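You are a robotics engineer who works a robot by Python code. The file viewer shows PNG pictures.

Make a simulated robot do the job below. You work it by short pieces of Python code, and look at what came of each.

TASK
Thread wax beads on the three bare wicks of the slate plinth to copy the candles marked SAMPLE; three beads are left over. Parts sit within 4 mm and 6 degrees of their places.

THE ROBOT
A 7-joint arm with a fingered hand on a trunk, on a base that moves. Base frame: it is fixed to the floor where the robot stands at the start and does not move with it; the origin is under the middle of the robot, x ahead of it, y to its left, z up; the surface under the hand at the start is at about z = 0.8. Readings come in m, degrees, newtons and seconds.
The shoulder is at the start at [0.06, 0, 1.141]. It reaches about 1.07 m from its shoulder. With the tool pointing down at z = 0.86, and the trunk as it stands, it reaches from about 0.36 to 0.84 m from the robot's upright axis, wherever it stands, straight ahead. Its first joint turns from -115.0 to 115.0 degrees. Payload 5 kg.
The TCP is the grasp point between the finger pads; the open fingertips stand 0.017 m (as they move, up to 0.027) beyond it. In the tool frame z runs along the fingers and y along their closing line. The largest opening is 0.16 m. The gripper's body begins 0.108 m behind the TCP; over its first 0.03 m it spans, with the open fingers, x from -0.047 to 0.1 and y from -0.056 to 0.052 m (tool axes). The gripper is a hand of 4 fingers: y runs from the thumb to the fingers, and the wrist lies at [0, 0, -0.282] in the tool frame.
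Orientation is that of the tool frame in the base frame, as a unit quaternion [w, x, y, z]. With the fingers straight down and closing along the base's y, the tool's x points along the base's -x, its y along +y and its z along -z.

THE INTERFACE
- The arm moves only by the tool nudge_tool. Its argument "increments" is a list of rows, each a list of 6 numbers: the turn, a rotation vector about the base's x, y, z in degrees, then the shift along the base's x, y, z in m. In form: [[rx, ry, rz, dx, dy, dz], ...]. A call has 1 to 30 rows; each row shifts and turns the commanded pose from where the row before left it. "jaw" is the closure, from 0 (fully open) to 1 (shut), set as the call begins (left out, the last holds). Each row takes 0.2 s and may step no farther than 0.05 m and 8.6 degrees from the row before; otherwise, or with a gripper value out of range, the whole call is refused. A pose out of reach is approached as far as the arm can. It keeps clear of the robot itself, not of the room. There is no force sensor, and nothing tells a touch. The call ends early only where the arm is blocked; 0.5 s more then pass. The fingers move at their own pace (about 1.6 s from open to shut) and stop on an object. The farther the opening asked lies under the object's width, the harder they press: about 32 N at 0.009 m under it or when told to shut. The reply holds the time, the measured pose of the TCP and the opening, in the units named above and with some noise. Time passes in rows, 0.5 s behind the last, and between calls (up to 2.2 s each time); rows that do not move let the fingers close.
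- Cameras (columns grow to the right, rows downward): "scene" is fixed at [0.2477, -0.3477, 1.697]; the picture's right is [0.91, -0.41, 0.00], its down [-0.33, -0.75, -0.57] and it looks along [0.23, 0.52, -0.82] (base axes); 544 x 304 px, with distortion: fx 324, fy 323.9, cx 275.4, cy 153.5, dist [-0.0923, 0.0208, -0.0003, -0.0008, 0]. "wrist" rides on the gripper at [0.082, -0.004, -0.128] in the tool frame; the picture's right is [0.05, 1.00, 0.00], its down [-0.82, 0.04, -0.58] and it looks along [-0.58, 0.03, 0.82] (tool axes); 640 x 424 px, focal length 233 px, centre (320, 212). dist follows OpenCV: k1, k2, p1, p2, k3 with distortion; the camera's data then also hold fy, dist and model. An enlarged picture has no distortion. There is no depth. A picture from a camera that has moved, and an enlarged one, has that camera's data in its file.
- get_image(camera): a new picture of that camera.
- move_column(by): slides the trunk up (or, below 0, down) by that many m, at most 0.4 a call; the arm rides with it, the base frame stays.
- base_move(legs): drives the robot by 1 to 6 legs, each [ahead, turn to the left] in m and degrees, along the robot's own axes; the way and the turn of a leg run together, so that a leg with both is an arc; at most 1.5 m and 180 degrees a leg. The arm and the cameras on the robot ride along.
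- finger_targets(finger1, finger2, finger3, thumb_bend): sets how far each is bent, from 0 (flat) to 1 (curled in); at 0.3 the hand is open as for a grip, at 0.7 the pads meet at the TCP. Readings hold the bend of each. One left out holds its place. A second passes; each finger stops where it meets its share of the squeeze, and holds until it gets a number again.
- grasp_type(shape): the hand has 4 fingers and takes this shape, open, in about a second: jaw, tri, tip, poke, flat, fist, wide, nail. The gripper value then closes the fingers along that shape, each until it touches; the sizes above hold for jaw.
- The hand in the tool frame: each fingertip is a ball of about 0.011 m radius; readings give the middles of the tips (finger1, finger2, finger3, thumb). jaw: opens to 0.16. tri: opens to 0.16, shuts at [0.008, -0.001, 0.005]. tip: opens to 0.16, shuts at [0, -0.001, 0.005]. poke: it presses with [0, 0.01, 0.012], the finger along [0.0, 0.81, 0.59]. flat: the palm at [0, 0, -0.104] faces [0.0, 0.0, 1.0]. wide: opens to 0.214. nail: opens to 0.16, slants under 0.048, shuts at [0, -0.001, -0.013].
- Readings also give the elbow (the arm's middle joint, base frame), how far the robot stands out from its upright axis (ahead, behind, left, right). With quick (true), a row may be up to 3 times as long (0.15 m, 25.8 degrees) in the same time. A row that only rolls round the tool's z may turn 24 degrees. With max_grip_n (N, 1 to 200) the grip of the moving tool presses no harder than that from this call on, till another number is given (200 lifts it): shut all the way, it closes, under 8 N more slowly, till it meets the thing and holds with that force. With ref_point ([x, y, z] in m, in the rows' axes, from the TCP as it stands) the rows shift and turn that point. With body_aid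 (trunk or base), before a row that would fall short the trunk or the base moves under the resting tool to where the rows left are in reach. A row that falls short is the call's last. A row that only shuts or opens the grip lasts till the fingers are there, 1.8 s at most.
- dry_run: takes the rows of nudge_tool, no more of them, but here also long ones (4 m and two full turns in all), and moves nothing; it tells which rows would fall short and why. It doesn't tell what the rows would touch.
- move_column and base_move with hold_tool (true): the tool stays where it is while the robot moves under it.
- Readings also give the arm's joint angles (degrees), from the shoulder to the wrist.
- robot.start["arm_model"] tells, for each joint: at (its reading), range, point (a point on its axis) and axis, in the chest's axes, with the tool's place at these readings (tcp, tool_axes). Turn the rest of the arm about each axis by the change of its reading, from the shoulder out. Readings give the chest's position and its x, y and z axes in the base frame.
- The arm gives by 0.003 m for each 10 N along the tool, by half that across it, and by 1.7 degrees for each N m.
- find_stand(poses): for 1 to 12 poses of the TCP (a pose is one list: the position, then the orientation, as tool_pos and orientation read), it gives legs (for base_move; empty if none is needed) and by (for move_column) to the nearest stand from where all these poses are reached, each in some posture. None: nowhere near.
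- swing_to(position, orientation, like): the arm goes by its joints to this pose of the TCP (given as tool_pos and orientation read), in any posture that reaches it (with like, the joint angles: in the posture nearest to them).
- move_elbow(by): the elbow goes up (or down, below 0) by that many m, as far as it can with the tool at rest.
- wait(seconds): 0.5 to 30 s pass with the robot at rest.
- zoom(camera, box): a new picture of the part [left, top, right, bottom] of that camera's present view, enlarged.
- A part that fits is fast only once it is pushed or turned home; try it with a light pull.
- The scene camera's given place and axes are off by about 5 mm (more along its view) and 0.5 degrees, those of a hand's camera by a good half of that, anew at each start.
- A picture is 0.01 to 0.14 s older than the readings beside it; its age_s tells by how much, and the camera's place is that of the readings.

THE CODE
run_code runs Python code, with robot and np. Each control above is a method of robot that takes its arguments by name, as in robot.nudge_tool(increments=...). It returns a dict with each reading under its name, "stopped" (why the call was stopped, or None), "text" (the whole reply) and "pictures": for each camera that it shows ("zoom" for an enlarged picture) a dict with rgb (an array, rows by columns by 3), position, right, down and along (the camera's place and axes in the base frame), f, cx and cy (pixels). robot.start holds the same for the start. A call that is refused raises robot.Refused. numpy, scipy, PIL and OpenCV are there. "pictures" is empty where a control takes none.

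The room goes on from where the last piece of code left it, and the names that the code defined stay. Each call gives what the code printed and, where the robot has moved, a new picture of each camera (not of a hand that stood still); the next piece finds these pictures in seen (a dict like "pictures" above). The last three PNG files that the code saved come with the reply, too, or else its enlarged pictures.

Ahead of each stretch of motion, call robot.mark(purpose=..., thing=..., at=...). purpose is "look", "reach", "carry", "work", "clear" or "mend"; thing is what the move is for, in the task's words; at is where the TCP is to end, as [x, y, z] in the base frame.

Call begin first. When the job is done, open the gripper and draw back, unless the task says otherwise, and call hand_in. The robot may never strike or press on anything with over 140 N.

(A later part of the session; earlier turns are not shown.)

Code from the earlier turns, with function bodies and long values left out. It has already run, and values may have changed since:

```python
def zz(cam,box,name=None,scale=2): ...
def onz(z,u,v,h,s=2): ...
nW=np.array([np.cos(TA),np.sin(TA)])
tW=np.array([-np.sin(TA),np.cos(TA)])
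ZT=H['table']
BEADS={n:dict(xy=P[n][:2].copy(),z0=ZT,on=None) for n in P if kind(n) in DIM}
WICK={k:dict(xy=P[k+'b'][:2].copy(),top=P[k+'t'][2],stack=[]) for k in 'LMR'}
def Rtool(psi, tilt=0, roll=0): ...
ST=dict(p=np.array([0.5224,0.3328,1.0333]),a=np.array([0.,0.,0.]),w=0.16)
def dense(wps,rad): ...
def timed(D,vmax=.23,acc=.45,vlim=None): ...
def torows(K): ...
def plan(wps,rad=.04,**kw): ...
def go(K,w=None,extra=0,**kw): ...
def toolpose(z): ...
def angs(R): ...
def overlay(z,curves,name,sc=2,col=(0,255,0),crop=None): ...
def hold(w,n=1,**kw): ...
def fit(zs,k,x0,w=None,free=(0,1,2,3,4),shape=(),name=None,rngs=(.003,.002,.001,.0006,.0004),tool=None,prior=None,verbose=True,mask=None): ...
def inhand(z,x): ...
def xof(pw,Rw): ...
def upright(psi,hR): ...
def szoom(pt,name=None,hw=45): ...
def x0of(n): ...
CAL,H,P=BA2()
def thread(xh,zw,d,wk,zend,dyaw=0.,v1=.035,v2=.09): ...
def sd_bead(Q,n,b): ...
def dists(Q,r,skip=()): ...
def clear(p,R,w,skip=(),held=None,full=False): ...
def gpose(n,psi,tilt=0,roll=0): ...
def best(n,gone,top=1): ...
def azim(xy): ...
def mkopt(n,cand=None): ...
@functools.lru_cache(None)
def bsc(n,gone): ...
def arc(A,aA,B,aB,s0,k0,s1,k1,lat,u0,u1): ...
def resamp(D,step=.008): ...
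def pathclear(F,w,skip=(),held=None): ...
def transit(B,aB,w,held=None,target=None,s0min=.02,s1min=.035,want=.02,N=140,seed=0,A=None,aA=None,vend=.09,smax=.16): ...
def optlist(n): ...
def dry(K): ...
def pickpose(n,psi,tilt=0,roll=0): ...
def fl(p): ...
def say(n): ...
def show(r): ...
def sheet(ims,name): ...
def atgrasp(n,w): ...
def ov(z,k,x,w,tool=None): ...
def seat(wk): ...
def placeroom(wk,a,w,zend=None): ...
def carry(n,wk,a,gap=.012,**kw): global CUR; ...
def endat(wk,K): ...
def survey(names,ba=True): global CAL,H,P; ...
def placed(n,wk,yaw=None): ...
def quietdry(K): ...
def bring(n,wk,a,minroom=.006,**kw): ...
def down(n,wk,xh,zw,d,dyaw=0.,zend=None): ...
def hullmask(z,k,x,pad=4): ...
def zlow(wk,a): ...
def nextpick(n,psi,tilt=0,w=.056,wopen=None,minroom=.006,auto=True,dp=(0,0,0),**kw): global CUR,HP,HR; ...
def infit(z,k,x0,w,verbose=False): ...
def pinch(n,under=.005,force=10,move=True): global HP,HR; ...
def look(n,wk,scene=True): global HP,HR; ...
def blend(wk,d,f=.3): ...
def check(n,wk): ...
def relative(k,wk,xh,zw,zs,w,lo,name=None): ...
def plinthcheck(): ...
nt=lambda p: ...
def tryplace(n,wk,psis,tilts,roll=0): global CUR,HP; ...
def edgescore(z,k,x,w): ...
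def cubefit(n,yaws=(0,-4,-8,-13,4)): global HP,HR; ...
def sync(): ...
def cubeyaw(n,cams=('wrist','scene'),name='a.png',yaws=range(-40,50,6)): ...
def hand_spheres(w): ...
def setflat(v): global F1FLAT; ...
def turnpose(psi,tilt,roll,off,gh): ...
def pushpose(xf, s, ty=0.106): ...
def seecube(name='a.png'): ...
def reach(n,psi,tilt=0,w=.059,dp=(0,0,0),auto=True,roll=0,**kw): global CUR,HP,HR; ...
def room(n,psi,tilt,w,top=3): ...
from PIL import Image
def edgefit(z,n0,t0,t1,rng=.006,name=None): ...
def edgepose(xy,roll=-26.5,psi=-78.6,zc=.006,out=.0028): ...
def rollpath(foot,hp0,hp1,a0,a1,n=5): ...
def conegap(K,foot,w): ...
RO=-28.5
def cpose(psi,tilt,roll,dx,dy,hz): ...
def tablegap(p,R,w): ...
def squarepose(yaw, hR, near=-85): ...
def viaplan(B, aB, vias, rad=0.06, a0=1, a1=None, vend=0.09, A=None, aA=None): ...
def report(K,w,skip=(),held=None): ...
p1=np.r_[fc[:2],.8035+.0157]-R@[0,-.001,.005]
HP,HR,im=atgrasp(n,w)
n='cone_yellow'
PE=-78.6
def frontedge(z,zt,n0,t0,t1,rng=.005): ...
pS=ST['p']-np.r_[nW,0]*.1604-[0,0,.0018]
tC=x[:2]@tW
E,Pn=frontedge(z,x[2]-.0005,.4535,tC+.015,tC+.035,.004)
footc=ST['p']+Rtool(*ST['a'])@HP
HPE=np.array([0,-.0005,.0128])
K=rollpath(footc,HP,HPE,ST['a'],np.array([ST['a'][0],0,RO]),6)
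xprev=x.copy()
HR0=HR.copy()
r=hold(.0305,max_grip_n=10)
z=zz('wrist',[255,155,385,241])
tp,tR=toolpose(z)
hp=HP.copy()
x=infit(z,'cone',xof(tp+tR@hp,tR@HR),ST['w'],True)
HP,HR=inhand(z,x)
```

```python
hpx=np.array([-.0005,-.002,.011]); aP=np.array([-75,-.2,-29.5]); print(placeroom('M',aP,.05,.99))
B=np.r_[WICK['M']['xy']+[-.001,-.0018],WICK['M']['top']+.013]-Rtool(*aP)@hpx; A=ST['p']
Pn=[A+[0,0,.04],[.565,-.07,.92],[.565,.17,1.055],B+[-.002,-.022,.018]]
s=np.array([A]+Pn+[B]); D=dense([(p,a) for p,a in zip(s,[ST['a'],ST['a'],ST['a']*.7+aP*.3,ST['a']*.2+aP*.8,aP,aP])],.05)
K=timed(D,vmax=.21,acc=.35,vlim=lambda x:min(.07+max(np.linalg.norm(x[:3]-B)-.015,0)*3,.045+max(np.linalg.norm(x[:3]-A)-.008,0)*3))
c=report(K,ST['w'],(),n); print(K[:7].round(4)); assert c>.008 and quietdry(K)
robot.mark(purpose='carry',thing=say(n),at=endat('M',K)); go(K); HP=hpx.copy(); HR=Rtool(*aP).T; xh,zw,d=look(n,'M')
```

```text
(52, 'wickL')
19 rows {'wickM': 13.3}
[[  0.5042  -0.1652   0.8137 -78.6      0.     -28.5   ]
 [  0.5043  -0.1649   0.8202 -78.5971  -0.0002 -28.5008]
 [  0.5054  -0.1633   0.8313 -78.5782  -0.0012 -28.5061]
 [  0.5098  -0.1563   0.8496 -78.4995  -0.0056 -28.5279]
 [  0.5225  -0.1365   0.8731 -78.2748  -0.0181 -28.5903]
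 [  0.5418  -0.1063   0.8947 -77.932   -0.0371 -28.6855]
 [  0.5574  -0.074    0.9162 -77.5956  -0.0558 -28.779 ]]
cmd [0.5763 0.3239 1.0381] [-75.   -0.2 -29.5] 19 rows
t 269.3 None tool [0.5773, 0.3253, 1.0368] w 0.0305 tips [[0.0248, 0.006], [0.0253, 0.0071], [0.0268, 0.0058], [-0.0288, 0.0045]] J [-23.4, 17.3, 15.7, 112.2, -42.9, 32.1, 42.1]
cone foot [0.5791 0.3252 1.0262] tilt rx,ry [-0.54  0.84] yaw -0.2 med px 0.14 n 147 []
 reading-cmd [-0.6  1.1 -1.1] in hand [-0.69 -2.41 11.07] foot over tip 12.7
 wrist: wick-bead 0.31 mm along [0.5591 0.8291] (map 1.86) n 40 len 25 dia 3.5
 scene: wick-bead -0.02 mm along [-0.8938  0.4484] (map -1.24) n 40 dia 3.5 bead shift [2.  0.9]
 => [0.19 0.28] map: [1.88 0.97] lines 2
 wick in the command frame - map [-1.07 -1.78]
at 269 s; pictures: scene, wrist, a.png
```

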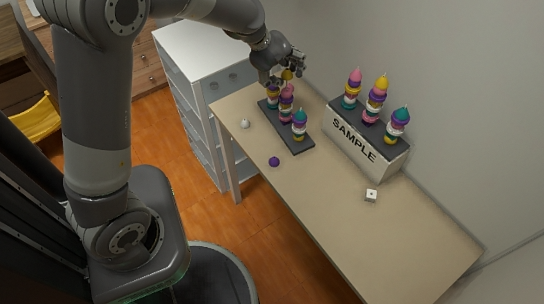

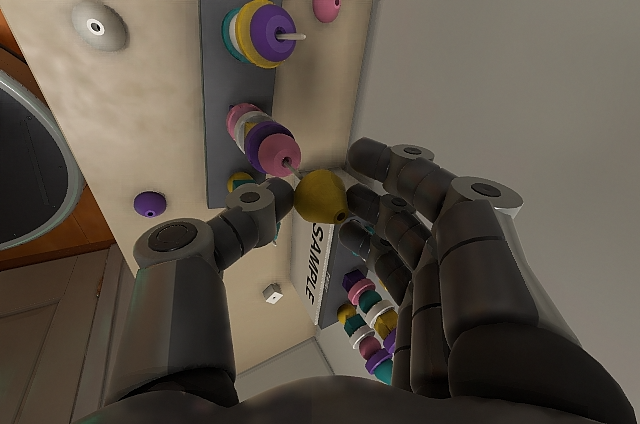

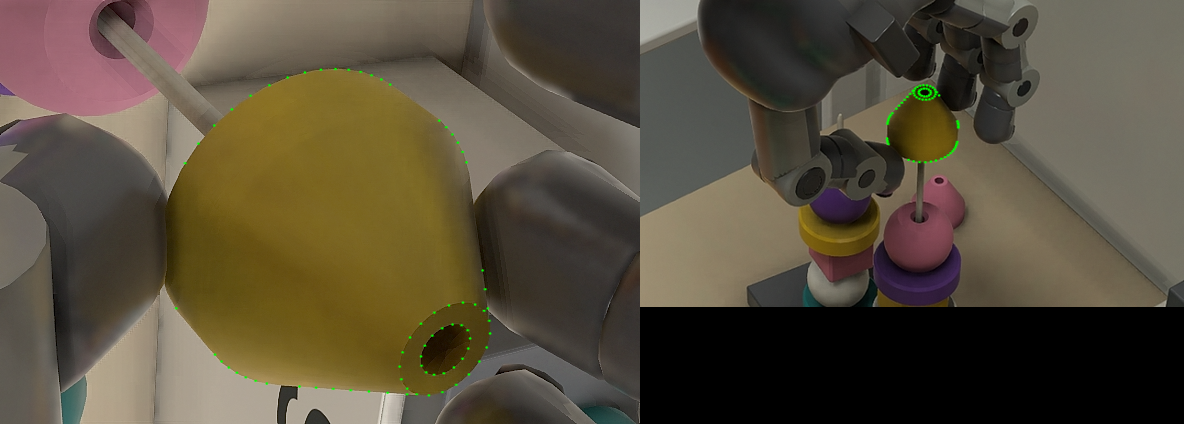

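```python
x=down(n,'M',xh,zw,blend('M',d,.4),zend=seat('M')+.0105-(Rtool(*ST['a'])@HP)[2])
n2='cone_pink'; print(nt(np.r_[BEADS[n2]['xy'],0]))
for psi in range(-180,100,10): print(psi,room(n2,psi,0,.046))
```

```text
room 50.7 wickL
cmd [0.5765 0.3244 0.9921] [-74.9942  -0.5028 -30.4526] 7 rows
t 271.1 None tool [0.5765, 0.325, 0.9919] w 0.0305 tips [[0.0248, 0.006], [0.0253, 0.0071], [0.0268, 0.0058], [-0.0288, 0.0045]] J [-28.2, 20.9, 10.3, 115.2, -49.4, 24.0, 54.0]
moved in the pinch (mm) [-0.01 -0.03 -0.03] lean [0.1 0. ] yaw -0.2 foot over seat 10.6
[0.7542 0.3388 0.    ]
-180 [(-24.1, 'wall'), (18.1, 'plinth'), (32.0, 'disc_yellow')]
-170 [(-25.3, 'wall'), (24.2, 'plinth'), (42.1, 'disc_yellow')]
-160 [(-23.7, 'wall'), (30.8, 'plinth'), (47.9, 'ball_purple')]
-150 [(-19.4, 'wall'), (38.1, 'plinth'), (45.8, 'ball_purple')]
-140 [(-12.5, 'wall'), (45.8, 'plinth'), (46.1, 'ball_purple')]
-130 [(-3.3, 'wall'), (39.8, 'plinth'), (48.8, 'ball_purple')]
-120 [(-2.4, 'wall'), (33.5, 'plinth'), (49.9, 'ball_purple')]
-110 [(-5.1, 'wall'), (27.0, 'plinth'), (50.0, 'ball_purple')]
-100 [(-5.2, 'wall'), (20.3, 'plinth'), (45.2, 'disc_yellow')]
-90 [(-2.6, 'wall'), (14.8, 'plinth'), (31.7, 'disc_yellow')]
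-80 [(2.6, 'wall'), (12.5, 'plinth'), (20.1, 'disc_yellow')]
-70 [(-1.4, 'wall'), (12.3, 'plinth'), (12.7, 'disc_yellow')]
-60 [(-4.7, 'wall'), (12.1, 'disc_yellow'), (14.1, 'plinth')]
-50 [(-5.4, 'wall'), (11.7, 'disc_yellow'), (15.1, 'cube_pink')]
-40 [(-3.4, 'wall'), (13.5, 'disc_yellow'), (19.1, 'plinth')]
-30 [(1.1, 'wall'), (21.8, 'disc_yellow'), (24.1, 'plinth')]
-20 [(8.1, 'wall'), (30.6, 'plinth'), (33.8, 'disc_yellow')]
-10 [(17.4, 'wall'), (38.4, 'plinth'), (47.4, 'ball_purple')]
0 [(16.8, 'wall'), (33.9, 'ball_purple'), (42.6, 'disc_yellow')]
10 [(15.8, 'wall'), (21.8, 'ball_purple'), (28.0, 'wickL')]
20 [(12.5, 'ball_purple'), (15.2, 'wickL'), (16.5, 'wall')]
30 [(8.2, 'ball_purple'), (8.3, 'wickL'), (18.8, 'wall')]
40 [(10.2, 'ball_purple'), (11.5, 'wickL'), (17.7, 'plinth')]
50 [(11.3, 'plinth'), (17.9, 'ball_purple'), (22.0, 'wall')]
60 [(5.7, 'plinth'), (13.2, 'wall'), (29.2, 'ball_purple')]
70 [(2.5, 'plinth'), (6.5, 'wall'), (30.1, 'disc_yellow')]
80 [(2.1, 'wall'), (3.5, 'plinth'), (19.1, 'disc_yellow')]
90 [(0.2, 'wall'), (6.1, 'plinth'), (8.9, 'disc_yellow')]
at 271 s; pictures: scene, wrist, a.png
```

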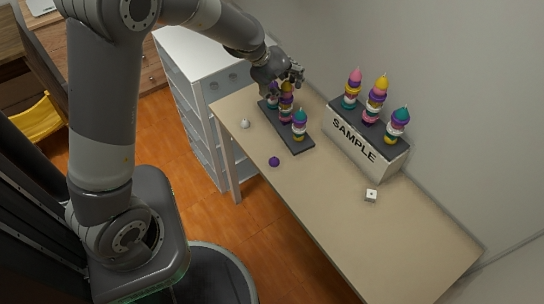

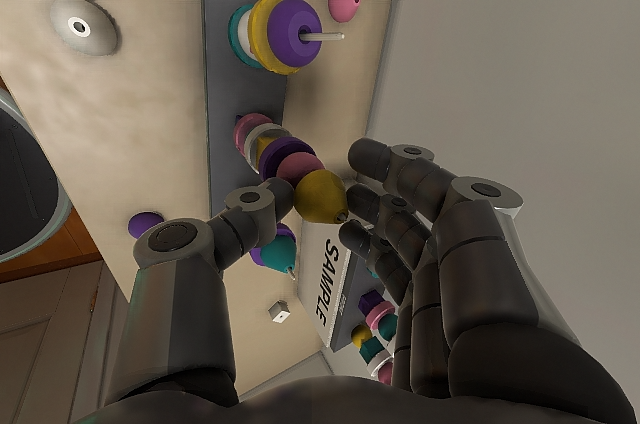

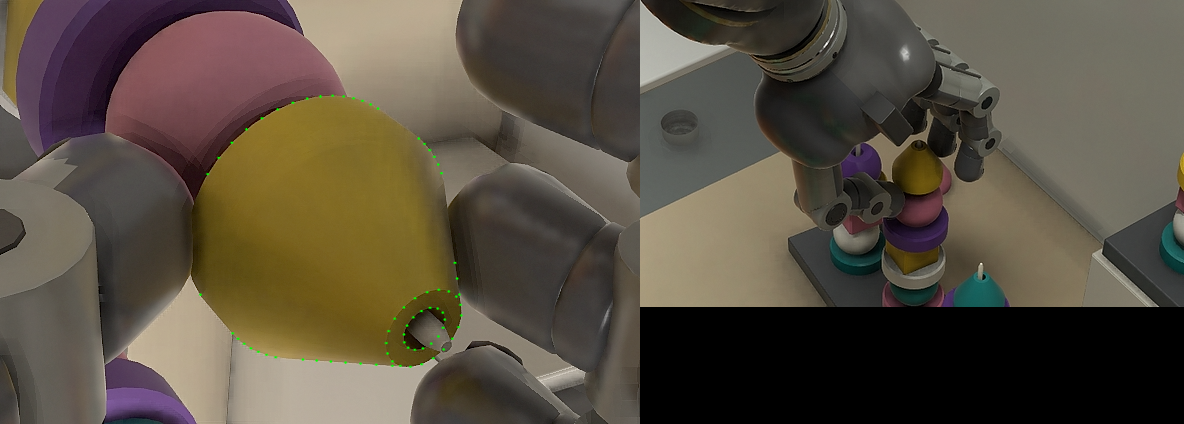

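```python
placed(n,'M'); n='cone_pink'; b=BEADS[n]
def slidepose(xy,a,w=.046,gap=.002):
    R=Rtool(*a); p=np.r_[xy,ZT+.015]-R@[0,-.001,.005]; p[2]+=gap-tablegap(p,R,w); return p
res=[]
for psi in range(-135,-65,5):
  for roll in(0,-5,-8,-11,-14):
    for tilt in (-4,0):
        a=(psi,tilt,roll); p=slidepose(b['xy'],a); R=Rtool(*a)
        D=clear(np.array([p+[0,0,h] for h in (0,.02,.04,.07,.1,.14,.18)]),R,.046,skip=(n,),full=True); o=sorted([(float(round(v*1e3,1)),k) for k,v in D.items()])[:3]
        res.append((o[0][0],psi,tilt,roll,o,[float(round(((p+R@c)[2]-ZT)*1e3,1)) for c in([0,.025,.006],[0,-.027,.004])]))
for rl in(0,-5,-8,-11,-14):
    for r_ in [q for q in sorted(res,reverse=True) if q[3]==rl][:5]: print(r_)
    print()
zs=szoom(np.r_[b['xy'],ZT+.02],'s.png',hw=45)
```

```text
(4.7, -130, -4, 0, [(4.7, 'wall'), (39.6, 'plinth'), (39.8, 'ball_purple')], [14.6, 16.6])
(2.6, -125, -4, 0, [(2.6, 'wall'), (36.4, 'plinth'), (41.9, 'ball_purple')], [14.6, 16.6])
(2.2, -80, -4, 0, [(2.2, 'wall'), (12.7, 'plinth'), (17.2, 'disc_yellow')], [14.6, 16.6])
(2.1, -80, 0, 0, [(2.1, 'wall'), (11.9, 'plinth'), (20.4, 'disc_yellow')], [12.5, 14.5])
(0.7, -75, 0, 0, [(0.7, 'wall'), (11.3, 'plinth'), (16.1, 'disc_yellow')], [12.5, 14.5])

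(9.5, -130, -4, -5, [(9.5, 'wall'), (34.9, 'ball_purple'), (36.9, 'wickL')], [17.2, 14.7])
(7.6, -135, -4, -5, [(7.6, 'wall'), (34.4, 'ball_purple'), (36.5, 'wickL')], [17.2, 14.7])
(7.5, -80, -4, -5, [(7.5, 'wall'), (9.6, 'plinth'), (14.5, 'disc_yellow')], [17.2, 14.7])
(7.4, -80, 0, -5, [(7.4, 'wall'), (10.1, 'plinth'), (17.6, 'disc_yellow')], [17.2, 14.7])
(6.6, -125, -4, -5, [(6.6, 'wall'), (36.3, 'ball_purple'), (36.3, 'plinth')], [17.2, 14.7])

(11.8, -130, -4, -8, [(11.8, 'wall'), (33.6, 'ball_purple'), (34.6, 'wickL')], [20.4, 15.1])
(11.8, -135, -4, -8, [(11.8, 'wall'), (34.2, 'ball_purple'), (35.9, 'wickL')], [20.4, 15.1])
(9.2, -125, -4, -8, [(9.2, 'wall'), (34.0, 'ball_purple'), (34.5, 'wickL')], [20.4, 15.1])
(9.0, -80, 0, -8, [(9.0, 'plinth'), (10.9, 'wall'), (16.2, 'disc_yellow')], [20.4, 15.1])
(8.5, -75, 0, -8, [(8.5, 'plinth'), (9.5, 'wall'), (10.6, 'disc_yellow')], [20.4, 15.1])

(16.0, -135, -4, -11, [(16.0, 'wall'), (34.7, 'ball_purple'), (36.8, 'wickL')], [23.5, 15.5])
(14.3, -130, -4, -11, [(14.3, 'wall'), (33.0, 'ball_purple'), (33.7, 'wickL')], [23.5, 15.5])
(11.9, -125, -4, -11, [(11.9, 'wall'), (31.8, 'wickL'), (32.2, 'ball_purple')], [23.5, 15.5])
(10.3, -130, 0, -11, [(10.3, 'wall'), (39.7, 'plinth'), (43.1, 'ball_purple')], [23.5, 15.5])
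(9.9, -120, -4, -11, [(9.9, 'wall'), (31.3, 'wickL'), (32.3, 'ball_purple')], [23.5, 15.5])

(19.6, -135, -4, -14, [(19.6, 'wall'), (35.7, 'ball_purple'), (38.6, 'wickL')], [26.5, 15.9])
(16.9, -130, -4, -14, [(16.9, 'wall'), (32.9, 'ball_purple'), (34.3, 'wickL')], [26.5, 15.9])
(14.7, -125, -4, -14, [(14.7, 'wall'), (30.7, 'wickL'), (31.0, 'ball_purple')], [26.5, 15.9])
(13.0, -120, -4, -14, [(13.0, 'wall'), (28.3, 'wickL'), (30.0, 'ball_purple')], [26.5, 15.9])
(12.7, -130, 0, -14, [(12.7, 'wall'), (39.7, 'plinth'), (43.0, 'ball_purple')], [26.6, 15.9])
at 271 s; pictures: s.png
```

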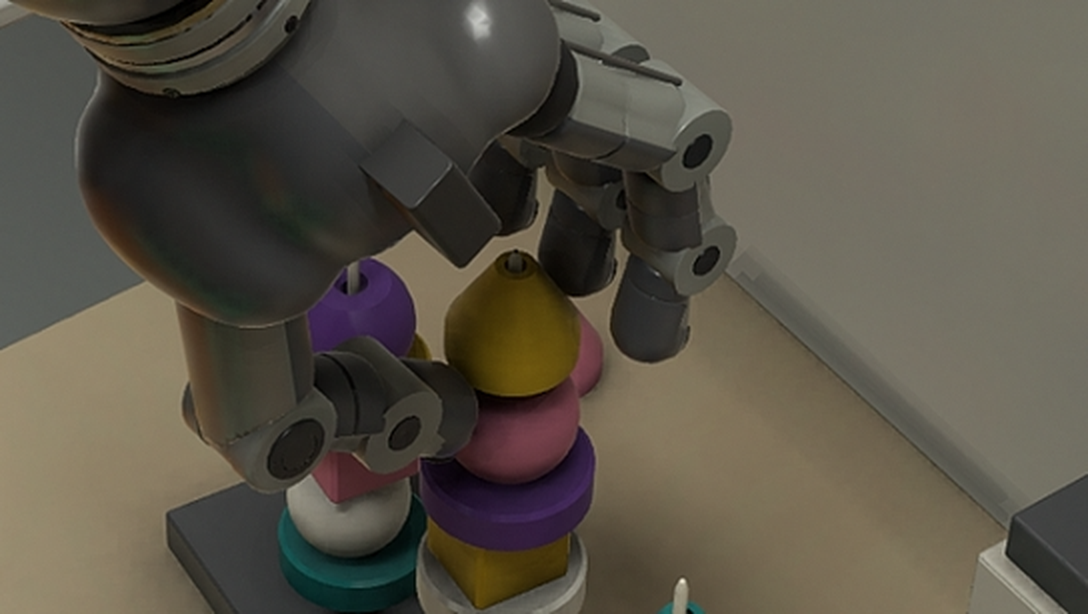

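```python
aK=np.array([-130,-4,-8.]); w=.046; pK=slidepose(b['xy'],aK,w)-Rtool(aK[0])[:,1]*.002
hpK=Rtool(*aK).T@(np.r_[b['xy'],ZT]-pK); print(pK,hpK*1e3)
def slidepath(f0,hp,a0,tl,nend,Rc,dz=0):
    th0=np.radians(PE-a0[0]); n0,t0=f0[:2]@nW,f0[:2]@tW; L=(tl-t0-Rc*(1-np.cos(th0)))/np.sin(th0); assert L>=0
    pts=[(n0-s*np.cos(th0),t0+s*np.sin(th0),th0) for s in np.linspace(0,L,25)[:-1]]; n1,t1=n0-L*np.cos(th0),t0+L*np.sin(th0)
    pts+=[(n1-Rc*(np.sin(th0)-np.sin(th)),t1+Rc*(np.cos(th)-np.cos(th0)),th) for th in np.linspace(th0,0,60)[:-1]]
    pts+=[(nn,tl,0) for nn in np.linspace(n1-Rc*np.sin(th0),nend,120)]; pts=np.array(pts); D=[]
    for nn,tt,th in pts:
        a=np.r_[PE-np.degrees(th),a0[1:]]; D.append(np.r_[np.r_[nW*nn+tW*tt,f0[2]+dz*(n0-nn)/(n0-nend)]-Rtool(*a)@hp,a])
    return np.array(D)
for tl in(.396,.402):
    for Rc_ in(.08,.11,.14):
        D=slidepath(np.r_[b['xy'],ZT],hpK,aK,tl,.4665,Rc_); Kk=timed(D,vmax=.10,acc=.22); print(tl,Rc_,end=' '); report(Kk,.026,(n,))
pB=pK+[0,0,.035]-np.r_[nW,0]*.006
K=transit(pB,aK,.05,target=None,s0min=.04,s1min=.02,N=260,want=.018); report(K,.05); print(K.round(3)); print(robot.dry_run(increments=torows(np.r_[K,[np.r_[pK,aK]],Kk[::4]]))['text'])
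```

```text
[0.6708 0.482  0.8241] [-1.237  -1.4813 22.7955]
0.396 0.08 30 rows {'wall': 14.0, 'plinth': 11.7}
0.396 0.11 29 rows {'wall': 14.0, 'plinth': 11.7}
0.396 0.14 27 rows {'wall': 14.0, 'plinth': 8.7}
0.402 0.08 30 rows {'wall': 14.0, 'plinth': 15.0}
0.402 0.11 29 rows {'wall': 14.0, 'plinth': 13.7}
0.402 0.14 27 rows {'wall': 14.0, 'plinth': 10.8}
path [0.043 0.06  0.02  0.123 0.    0.    1.   ] 13 rows, top 1.054 least room 4.6 mm to cone_yellow at [  0.577   0.324   0.997 -74.994  -0.503 -30.453]
13 rows {'cone_yellow': 4.6, 'wickM': 14.8, 'wickL': 18.4, 'wall': 18.9}
[[   0.577    0.324    0.992  -74.994   -0.503  -30.453]
 [   0.577    0.324    1.001  -74.994   -0.503  -30.453]
 [   0.577    0.324    1.026  -74.994   -0.503  -30.453]
 [   0.587    0.343    1.054  -79.07    -0.762  -28.789]
 [   0.605    0.375    1.044  -86.105   -1.209  -25.917]
 [   0.619    0.4      1.028  -93.155   -1.657  -23.04 ]
 [   0.631    0.421    1.01  -100.204   -2.106  -20.162]
 [   0.641    0.439    0.989 -107.254   -2.554  -17.285]
 [   0.65     0.455    0.966 -114.303   -3.002  -14.407]
 [   0.659    0.47     0.937 -121.232   -3.443  -11.579]
 [   0.664    0.478    0.905 -126.792   -3.796   -9.31 ]
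 [   0.665    0.481    0.88  -129.885   -3.993   -8.047]
 [   0.665    0.481    0.865 -130.      -4.      -8.   ]
 [   0.665    0.481    0.859 -130.      -4.      -8.   ]]
every row is in reach
fingertips at the last pose, as now bent (base frame): [[0.42, 0.526, 0.823], [0.427, 0.497, 0.82], [0.433, 0.468, 0.819], [0.373, 0.487, 0.815]]
at 271 s; pictures: scene, wrist
```

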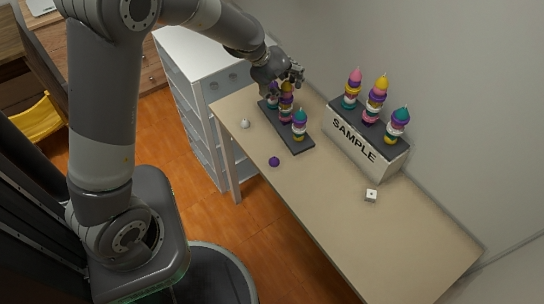

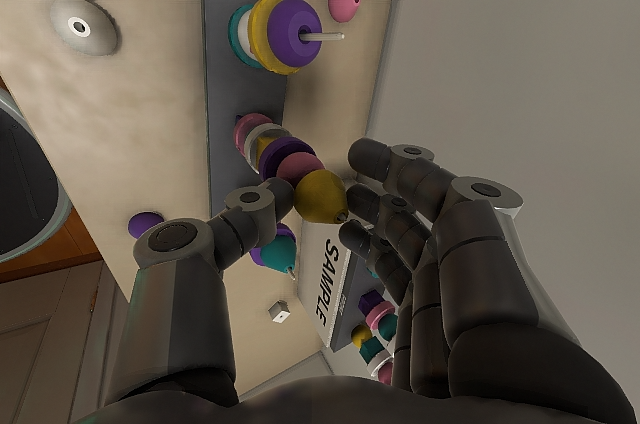

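```python
robot.mark(purpose='clear',thing=say('cone_yellow'),at=fl(ST['p'])); hold(.05)
robot.mark(purpose='reach',thing=say(n),at=fl(pK)); go(K); CUR=n
z=zz('wrist',[240,100,420,220]); tp,tR=toolpose(z); print('camera-cmd',(tp-ST['p'])*1e3)
xd,_=fit(z,'cone',x0of(n),w=.05,free=(0,1)); xd,_=fit(z,'cone',xd,w=.05,free=(0,1,2)); fc=xd[:3]-tp+ST['p']; print('foot in cmd',fc,'map',b['xy'],nt(xd[:3]))
zf=robot.get_image(camera='wrist')['pictures']['wrist']
sheet([ov(z,'cone',xd,.05),szoom(np.array([.66,.45,.90]),hw=60)['rgb']],'a.png'); Image.fromarray(zf['rgb']).resize((1280,848),Image.LANCZOS).save('w.png')
```

```text
t 272.3 None tool [0.5765, 0.325, 0.9921] w 0.0491 tips [[0.0355, 0.0063], [0.0357, 0.0062], [0.0346, 0.0063], [-0.0374, 0.0042]] J [-28.2, 20.9, 10.3, 115.2, -49.4, 24.0, 54.0]
cmd [0.6649 0.4808 0.8591] [-130.   -4.   -8.] 13 rows
t 275.3 None tool [0.6645, 0.4829, 0.8572] w 0.05 tips [[0.0355, 0.0063], [0.0357, 0.0062], [0.0346, 0.0063], [-0.037, 0.0043]] J [-38.3, 67.2, 7.5, 46.3, -36.6, 73.6, 67.8]
camera-cmd [-1.4909  3.446  -1.8302]
cone foot [0.6704 0.482  0.8013] tilt rx,ry [0. 0.] yaw 0.0 med px 0.13 n 180 []
cone foot [0.6704 0.482  0.8014] tilt rx,ry [0. 0.] yaw 0.0 med px 0.12 n 180 []
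foot in cmd [0.6719 0.4786 0.8032] map [0.6723 0.4812] [0.7525 0.34   0.8014]
at 275 s; pictures: scene, wrist, a.png, w.png
```

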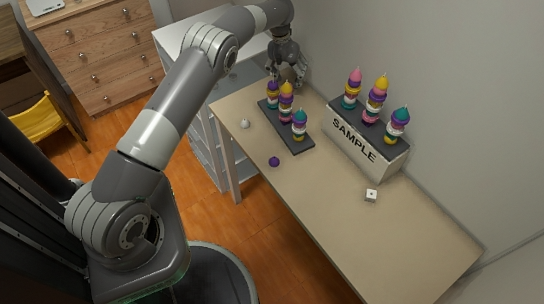

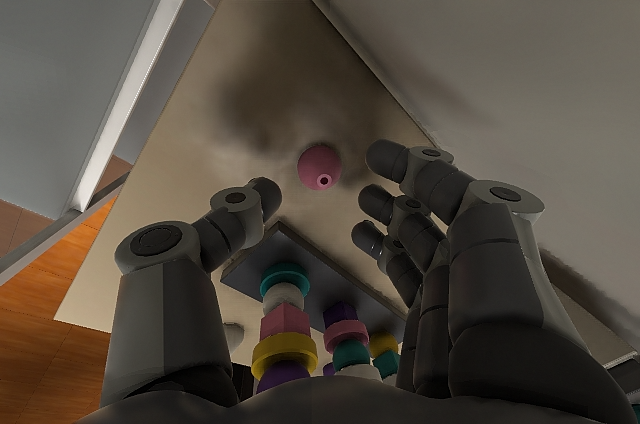

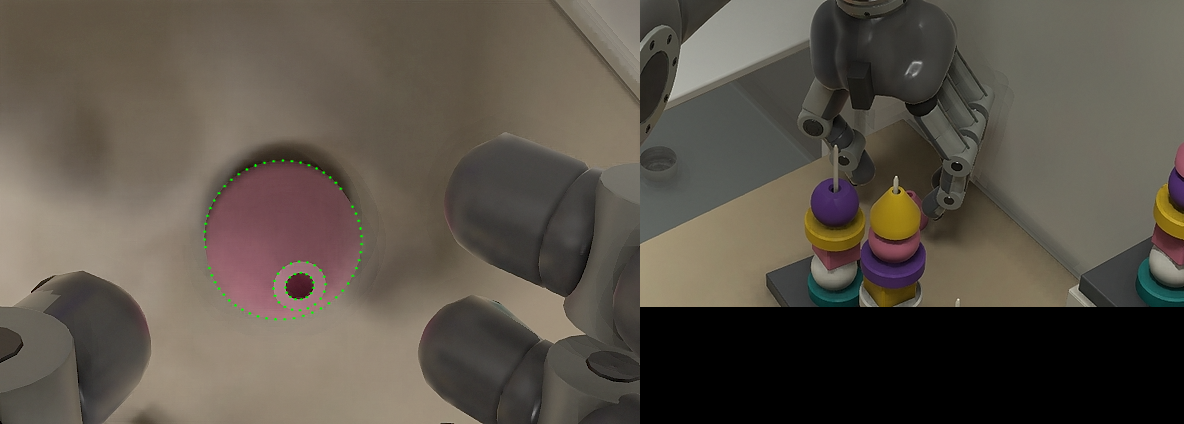

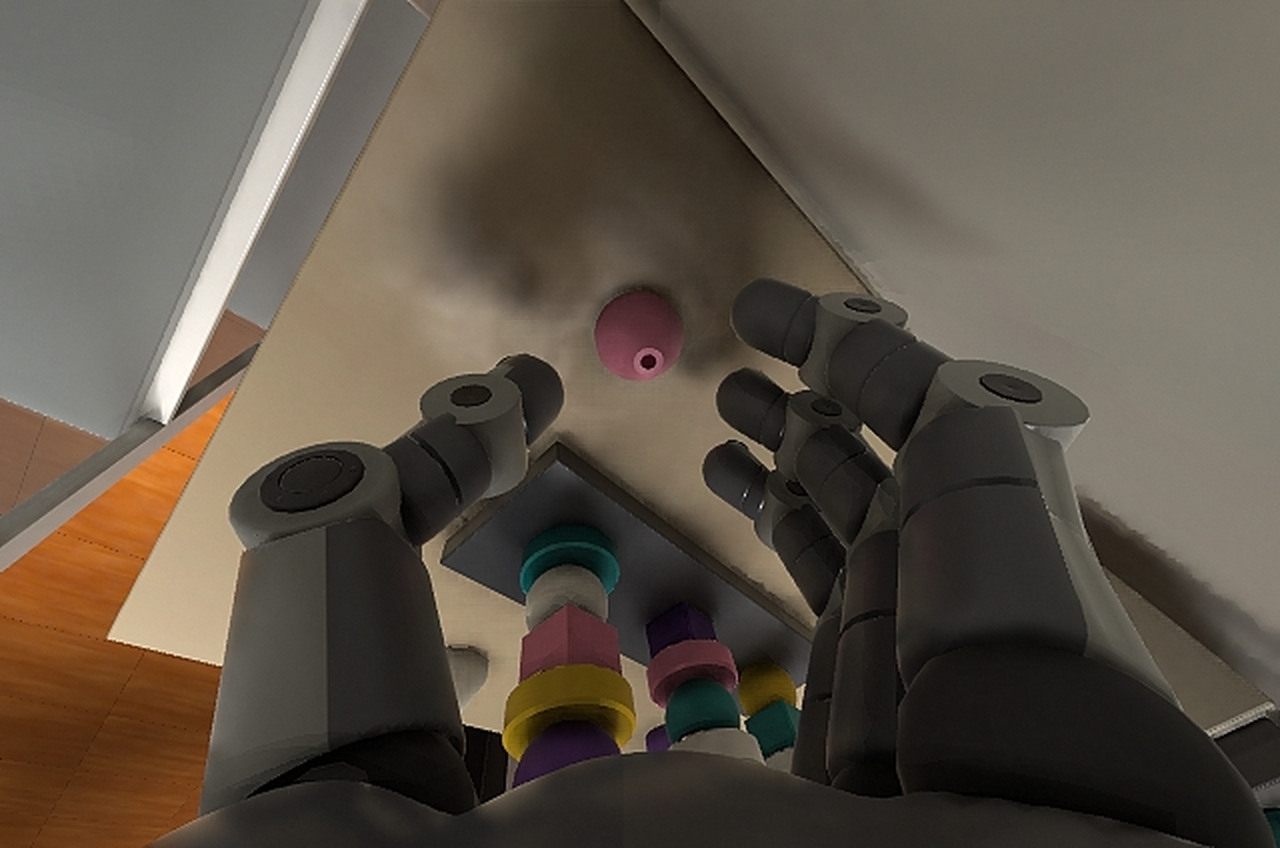

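```python
print('back edge',[nt(onz(zf,u,v,ZT,2)) for u,v in((625,2),(745,147),(860,280))],'plinth top corners',[nt(onz(zf,u,v,H['pl'],2)) for u,v in((557,458),(443,563))])
back=min(nt(onz(zf,u,v,ZT,2))[0] for u,v in((625,2),(745,147),(860,280))); assert back>.831
p1=np.r_[fc[:2]+[0,.0005],.8031]-Rtool(*aK)@hpK
K=plan([(p1+[0,0,.018],aK),(p1,aK)],rad=.008,vmax=.07,acc=.3); report(K,w,(n,))
go(K,w=w); HP,HR,im=atgrasp(n,w); print('planned',hpK*1e3); sheet([im],'a.png')
```

```text
back edge [array([0.8297, 0.4115, 0.8013]), array([0.829 , 0.3546, 0.8013]), array([0.8296, 0.2793, 0.8013])] plinth top corners [array([0.6896, 0.3355, 0.8168]), array([0.6065, 0.3437, 0.8168])]
Traceback (most recent call last):
  File "code166", line 2, in <module>
    back=min(nt(onz(zf,u,v,ZT,2))[0] for u,v in((625,2),(745,147),(860,280))); assert back>.831
                                                                                      ^^^^^^^^^
AssertionError
at 275 s; pictures: none, as the robot has not moved
```

```python
p1=np.r_[fc[:2]+[0,.0005],.8031]-Rtool(*aK)@hpK
K=plan([(p1+[0,0,.018],aK),(p1,aK)],rad=.008,vmax=.07,acc=.3); report(K,w,(n,))
go(K,w=w); HP,HR,im=atgrasp(n,w); print('planned',hpK*1e3); sheet([im],'a.png')
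```

```text
4 rows {'wall': 13.9}
cmd [0.6704 0.4799 0.8259] [-130.   -4.   -8.] 4 rows
t 276.5 None tool [0.6711, 0.4812, 0.8253] w 0.0473 tips [[0.0338, 0.0056], [0.0336, 0.0065], [0.0329, 0.0064], [-0.0366, 0.0044]] J [-38.1, 70.6, 7.2, 44.5, -36.0, 71.6, 68.4]
bead in the open hand (mm) [ 0.01 -1.9  22.54] foot at (command frame) [0.6724 0.4803 0.8034] map [0.6723 0.4812] yaw 0.0
planned [-1.237  -1.4813 22.7955]
at 277 s; pictures: scene, wrist, a.png
```

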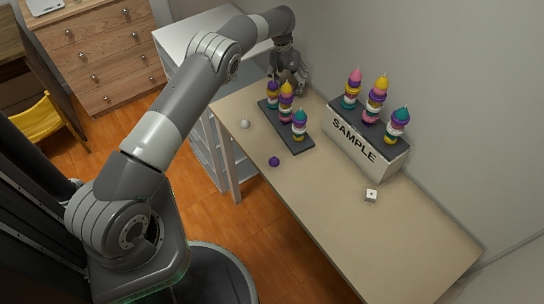

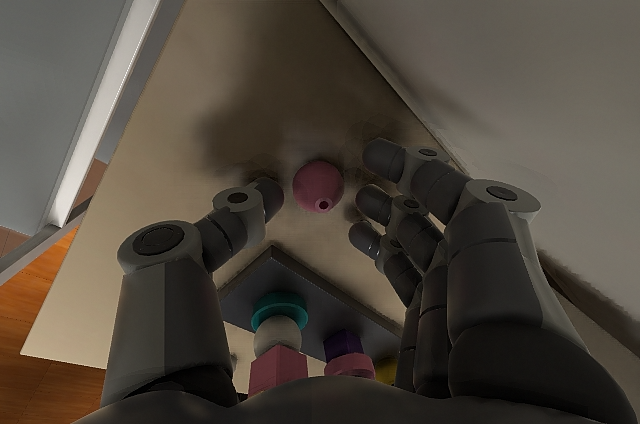

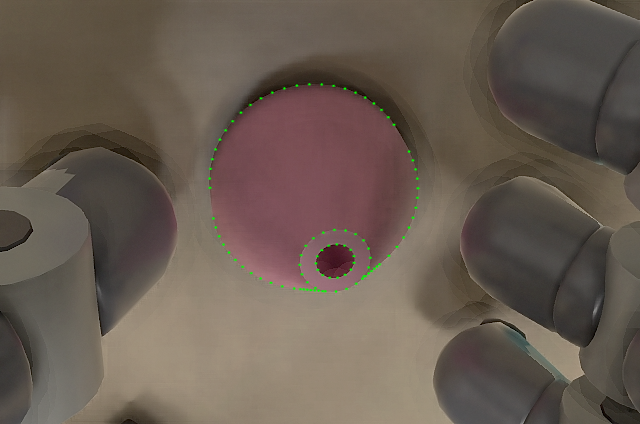

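```python
r=hold(.025,max_grip_n=8)
z=zz('wrist',[255,143,385,229]); tp,tR=toolpose(z); hp=HP.copy(); hp[1]=-.0008
x=infit(z,'cone',xof(tp+tR@hp,tR@HR),ST['w'],True); HP,HR=inhand(z,x); print(HP*1e3,nt(x[:3]))
sheet([ov(z,'cone',x,ST['w'])],'a.png')
f0=ST['p']+Rtool(*ST['a'])@HP; print(nt(f0))
D=slidepath(f0,HP,ST['a'],.398,.4668,.10,dz=-.0018); Kk=timed(D,vmax=.11,acc=.22); report(Kk,.026,(n,)); print(Kk.round(4))
```

```text
t 278.4 None tool [0.6711, 0.4813, 0.8257] w 0.0257 tips [[0.0212, 0.0053], [0.0231, 0.0064], [0.021, 0.0047], [-0.0231, 0.0034]] J [-38.1, 70.5, 7.3, 44.6, -36.0, 71.5, 68.4]
cone foot [0.6714 0.4809 0.8014] tilt rx,ry [-0.35 -0.35] yaw 0.0 med px 0.12 n 155 []
[-0.1429 -1.0122 22.785 ] [0.7532 0.3387 0.8014]
[0.7545 0.3372 0.8033]
27 rows {'wall': 14.9, 'plinth': 12.3}
[[   0.6704    0.4799    0.8259 -130.       -4.       -8.    ]
 [   0.6665    0.4832    0.8259 -130.       -4.       -8.    ]
 [   0.6561    0.4919    0.8258 -130.       -4.       -8.    ]
 [   0.6453    0.5008    0.8258 -128.3198   -4.       -8.    ]
 [   0.64      0.5045    0.8258 -124.5556   -4.       -8.    ]
 [   0.6345    0.5079    0.8257 -120.7915   -4.       -8.    ]
 [   0.6288    0.5109    0.8257 -117.0273   -4.       -8.    ]
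 [   0.6229    0.5135    0.8257 -113.2632   -4.       -8.    ]
 [   0.6168    0.5158    0.8256 -109.499    -4.       -8.    ]
 [   0.6106    0.5176    0.8256 -105.7348   -4.       -8.    ]
 [   0.6042    0.519     0.8256 -101.9707   -4.       -8.    ]
 [   0.5978    0.52      0.8255  -98.2065   -4.       -8.    ]
 [   0.5914    0.5206    0.8255  -94.4424   -4.       -8.    ]
 [   0.5849    0.5207    0.8254  -90.6782   -4.       -8.    ]
 [   0.5784    0.5204    0.8254  -86.9141   -4.       -8.    ]
 [   0.572     0.5197    0.8254  -83.1499   -4.       -8.    ]
 [   0.5656    0.5186    0.8253  -79.3857   -4.       -8.    ]
 [   0.5475    0.5149    0.8252  -78.6      -4.       -8.    ]
 [   0.5263    0.5107    0.8251  -78.6      -4.       -8.    ]
 [   0.5051    0.5064    0.8249  -78.6      -4.       -8.    ]
 [   0.4839    0.5021    0.8248  -78.6      -4.       -8.    ]
 [   0.4627    0.4978    0.8247  -78.6      -4.       -8.    ]
 [   0.4414    0.4935    0.8245  -78.6      -4.       -8.    ]
 [   0.4202    0.4893    0.8244  -78.6      -4.       -8.    ]
 [   0.4019    0.4856    0.8243  -78.6      -4.       -8.    ]
 [   0.3887    0.4829    0.8242  -78.6      -4.       -8.    ]
 [   0.3804    0.4812    0.8241  -78.6      -4.       -8.    ]
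 [   0.3771    0.4806    0.8241  -78.6      -4.       -8.    ]]
at 278 s; pictures: scene, wrist, a.png
```

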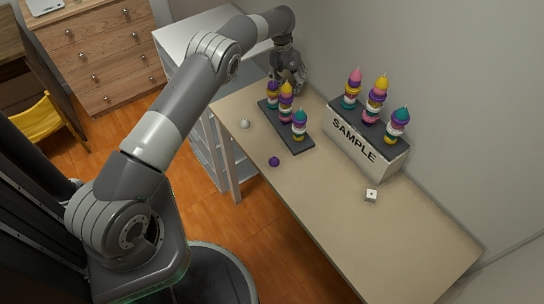

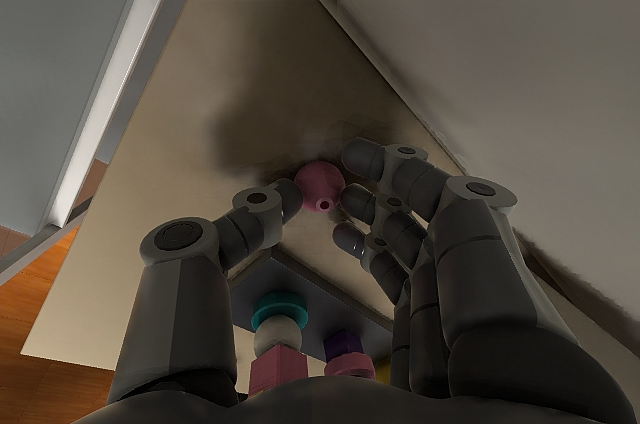

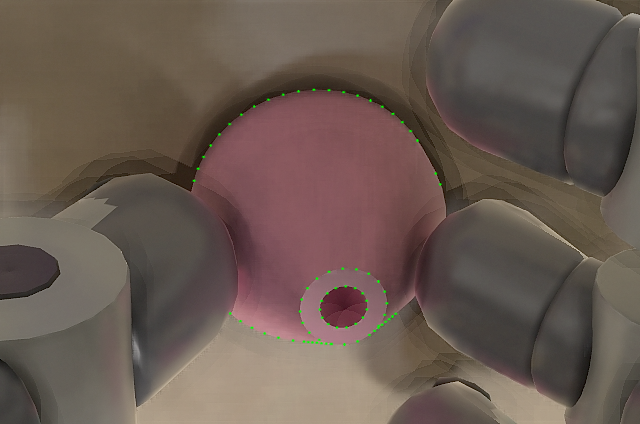

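```python
D=slidepath(f0,HP,ST['a'],.398,.4661,.10,dz=-.0018)
ds=np.linalg.norm(np.diff(D[:,:3],axis=0),axis=1); s=np.r_[0,np.cumsum(ds)]; sa=s[np.argmax(D[:,3]>PE-1e-6)]
v=np.minimum.reduce([np.sqrt(2*.2*s)+.004,np.sqrt(.06**2+2*.1*np.maximum(s-sa,0)),np.full(len(s),.10),np.sqrt(2*.13*(s[-1]-s))+.004])
t=np.r_[0,np.cumsum(2*ds/(v[1:]+v[:-1]))]; tt=np.linspace(0,t[-1],int(np.ceil(t[-1]/.2))+1); Kk=np.array([np.interp(tt,t,D[:,j]) for j in range(6)]).T
c=report(Kk,.026,(n,)); print(np.abs(np.diff(Kk[:,3])).max()); assert c>.01 and quietdry(Kk)
robot.mark(purpose='carry',thing=say(n),at=fl(Kk[-1,:3])); r=go(Kk)
z=zz('wrist',[255,143,385,229]); tp,tR=toolpose(z)
x=infit(z,'cone',xof(tp+tR@HP,tR@HR),ST['w'],True); HP,HR=inhand(z,x); print(HP*1e3,nt(x[:3]))
tC=x[:2]@tW; E,Pn=frontedge(z,x[2]-.0005,.4545,tC+.017,tC+.035,.003); print('edge',np.median(E[:,0]),'cone inside by %.1f'%((x[:2]@nW-np.median(E[:,0]))*1e3))
sheet([ov(z,'cone',x,ST['w']),overlay(z,[Pn],None)[::2,::2]],'a.png')
```

```text
22 rows {'wall': 14.9, 'plinth': 12.2}
6.9215370158838
cmd [0.3764 0.4804 0.8241] [-78.6  -4.   -8. ] 22 rows
t 283.3 None tool [0.3754, 0.4813, 0.8241] w 0.0226 tips [[0.0222, 0.0066], [0.0244, 0.0074], [0.0219, 0.0057], [-0.0252, 0.0046]] J [-43.8, 42.3, 18.2, 105.5, -40.9, 33.3, 65.0]
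cone foot [0.3764 0.4858 0.8013] tilt rx,ry [-0.02 -0.1 ] yaw 51.6 med px 0.13 n 160 []
[ 1.4552 -0.3575 22.8542] [0.465  0.4018 0.8013]
edge 0.4540610049369336 cone inside by 11.0
at 283 s; pictures: scene, wrist, a.png
```

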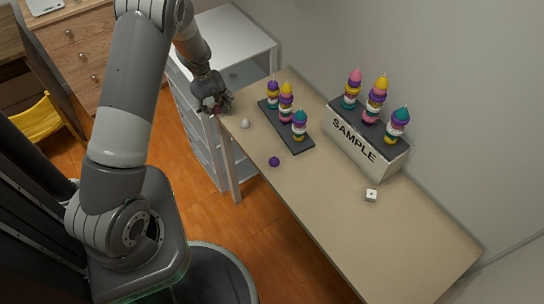

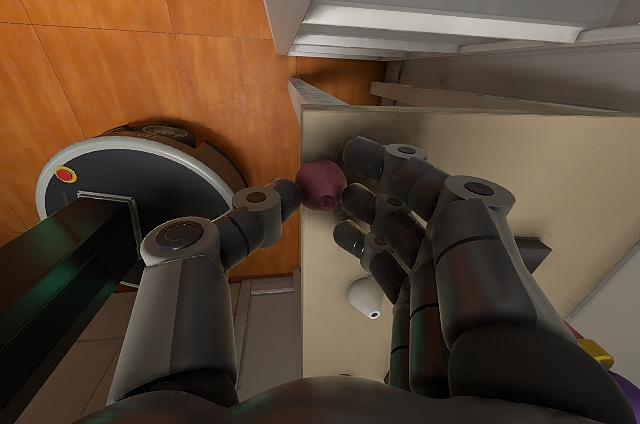

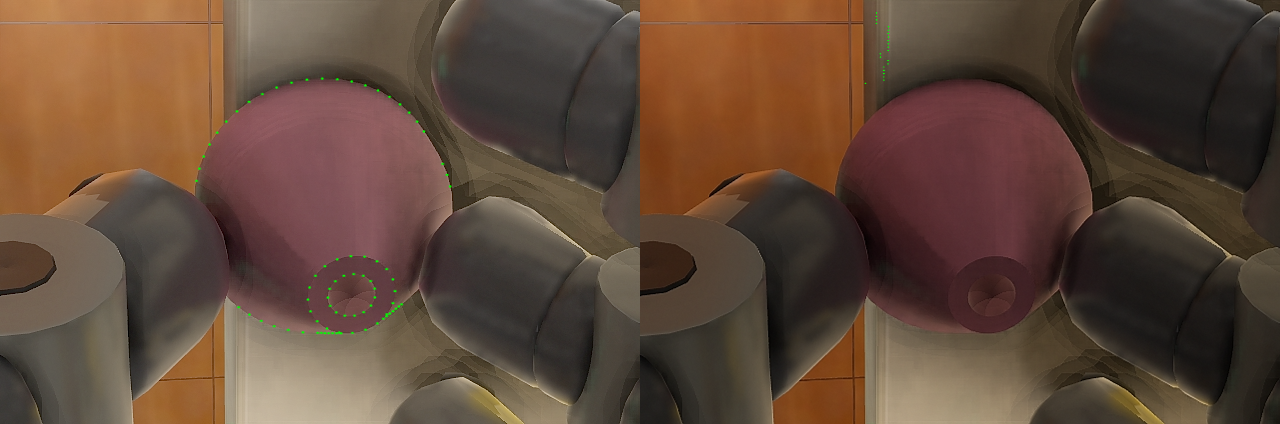

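```python
footc=ST['p']+Rtool(*ST['a'])@HP; HPE=np.array([0,-.0005,.0127])
K=rollpath(footc,HP,HPE,ST['a'],np.array([PE,0,RO]),4); K[0,:3]=ST['p']; print(conegap(K,footc,.046).min(0),np.linalg.norm(np.diff(K[:,3:],axis=0),axis=1)); c=report(K,.046,(n,)); assert c>.015 and quietdry(K)
robot.mark(purpose='reach',thing=say(n),at=fl(K[-1,:3])); xprev=x.copy(); r=go(K,w=.046,max_grip_n=10)
z=zz('wrist',[250,150,390,243]); tp,tR=toolpose(z)
x,_=fit(z,'cone',np.r_[xprev[:3],0,0,0],w=ST['w'],free=(0,1,2)); HP,HR=inhand(z,x); print(HP*1e3,nt(x[:3]),angs(tR))
sheet([ov(z,'cone',x,ST['w']),szoom(x[:3]+[0,0,.01],hw=30)['rgb']],'a.png')
```

```text
[3.1678 6.4152] [3.9489 6.4944 6.4944 3.9489]
4 rows {'shelf': 29.6}
cmd [0.3731 0.4829 0.813 ] [-78.6   0.  -28.5] 4 rows
t 284.7 None tool [0.3723, 0.4846, 0.8113] w 0.0451 tips [[0.0325, 0.0076], [0.0338, 0.0058], [0.0337, 0.0056], [-0.0367, 0.0047]] J [-75.0, 42.9, -7.8, 112.4, -70.0, 24.1, 112.4]
cone foot [0.3767 0.4859 0.8004] tilt rx,ry [0. 0.] yaw 0.0 med px 0.18 n 175 []
[ 0.3947 -0.5715 10.6755] [0.4653 0.4018 0.8004] [-78.7444  -0.0051 -28.3518]
at 285 s; pictures: scene, wrist, a.png
```

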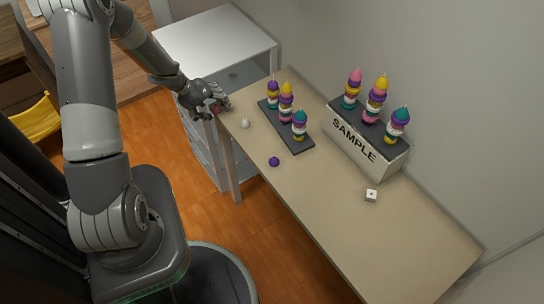

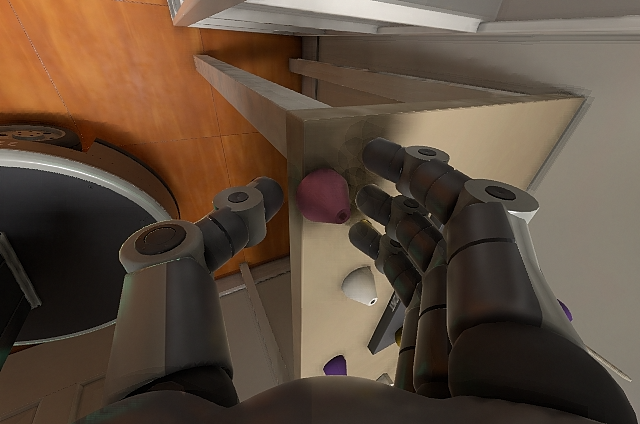

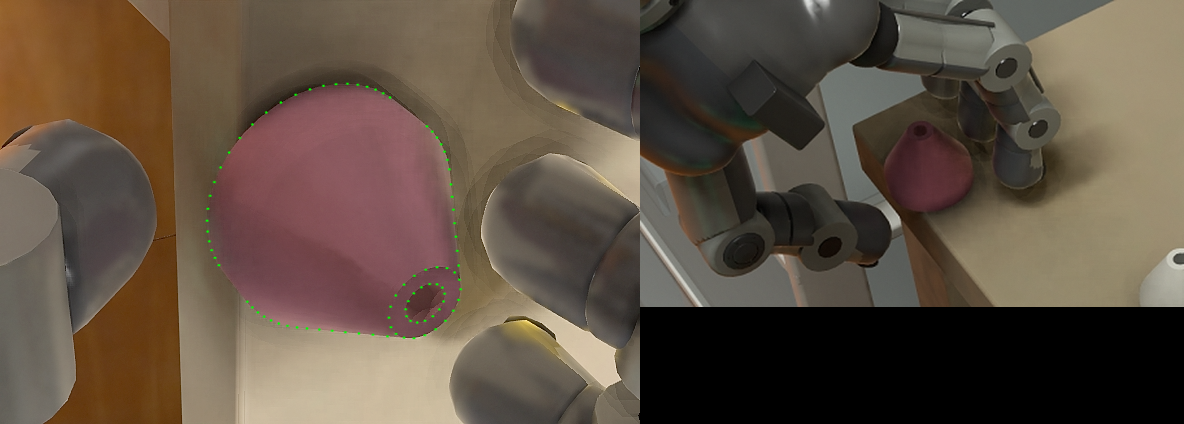

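```python
HR0=HR.copy(); r=hold(.0305,max_grip_n=10)
z=zz('wrist',[255,155,385,241]); tp,tR=toolpose(z); hp=HP.copy(); hp[1]+=.0005
x=infit(z,'cone',xof(tp+tR@hp,tR@HR),ST['w'],True); HP,HR=inhand(z,x); print(HP*1e3,nt(x[:3]),angs(tR),r['fingertips'])
sheet([ov(z,'cone',x,ST['w'])],'a.png'); print(upright(-78,HR))
hpx=np.array([HP[0],-.0022,HP[2]+.0013]); aP=np.array([-78,-.2,upright(-78,HR)[2]+3.0]); print(aP,placeroom('L',aP,.05,.95))
B=np.r_[WICK['L']['xy']+[-.001,-.002],WICK['L']['top']+.013]-Rtool(*aP)@hpx; A=ST['p']
Pn=[A+[0,0,.04],[.46,.45,.96],B+[-.02,.006,.022]]
s=np.array([A]+Pn+[B]); D=dense([(p,a) for p,a in zip(s,[ST['a'],ST['a'],ST['a']*.4+aP*.6,aP,aP])],.05)
K=timed(D,vmax=.20,acc=.35,vlim=lambda x:min(.07+max(np.linalg.norm(x[:3]-B)-.015,0)*3,.045+max(np.linalg.norm(x[:3]-A)-.008,0)*3))
c=report(K,ST['w'],(),n); print(K.round(4),quietdry(K))
```

```text
t 285.8 None tool [0.3723, 0.4846, 0.8116] w 0.031 tips [[0.0256, 0.0061], [0.0275, 0.0068], [0.025, 0.0061], [-0.0279, 0.004]] J [-75.1, 42.9, -7.8, 112.4, -70.1, 24.2, 112.5]
cone foot [0.3751 0.4855 0.8006] tilt rx,ry [-0.2   0.15] yaw 0.0 med px 0.14 n 148 []
[ 0.3434 -2.0655  9.9992] [0.4637 0.4018 0.8006] [-78.7404  -0.0043 -28.4095] [[0.0297, 0.0256, 0.0061], [0.0004, 0.0275, 0.0068], [-0.0303, 0.025, 0.0061], [0.0001, -0.0279, 0.004]]
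[-78.      -0.1672 -28.5934]
[-78.      -0.2    -25.5934] (41, 'disc_purple2')
13 rows {'shelf': 29.6, 'wickL': 13.7}
[[  0.3731   0.4829   0.813  -78.6      0.     -28.5   ]
 [  0.3732   0.4828   0.8191 -78.5992  -0.0003 -28.4963]
 [  0.3744   0.4824   0.8294 -78.5946  -0.0018 -28.4736]
 [  0.3787   0.4807   0.8469 -78.5766  -0.0078 -28.3865]
 [  0.3915   0.4759   0.8736 -78.5237  -0.0254 -28.1305]
 [  0.4138   0.4674   0.9032 -78.4312  -0.0563 -27.6822]
 [  0.4374   0.4586   0.9318 -78.3346  -0.0885 -27.2143]
 [  0.4632   0.4489   0.9581 -78.2421  -0.1193 -26.7664]
 [  0.4916   0.4385   0.9812 -78.1562  -0.1479 -26.3502]
 [  0.518    0.4289   0.9988 -78.0861  -0.1713 -26.0103]
 [  0.5403   0.4211   1.0079 -78.0355  -0.1882 -25.7655]
 [  0.557    0.4154   1.0074 -78.0087  -0.1971 -25.6354]
 [  0.5669   0.4122   1.0019 -78.0006  -0.1998 -25.5965]
 [  0.5701   0.4113   0.9988 -78.      -0.2    -25.5934]] True
at 286 s; pictures: scene, wrist, a.png
```

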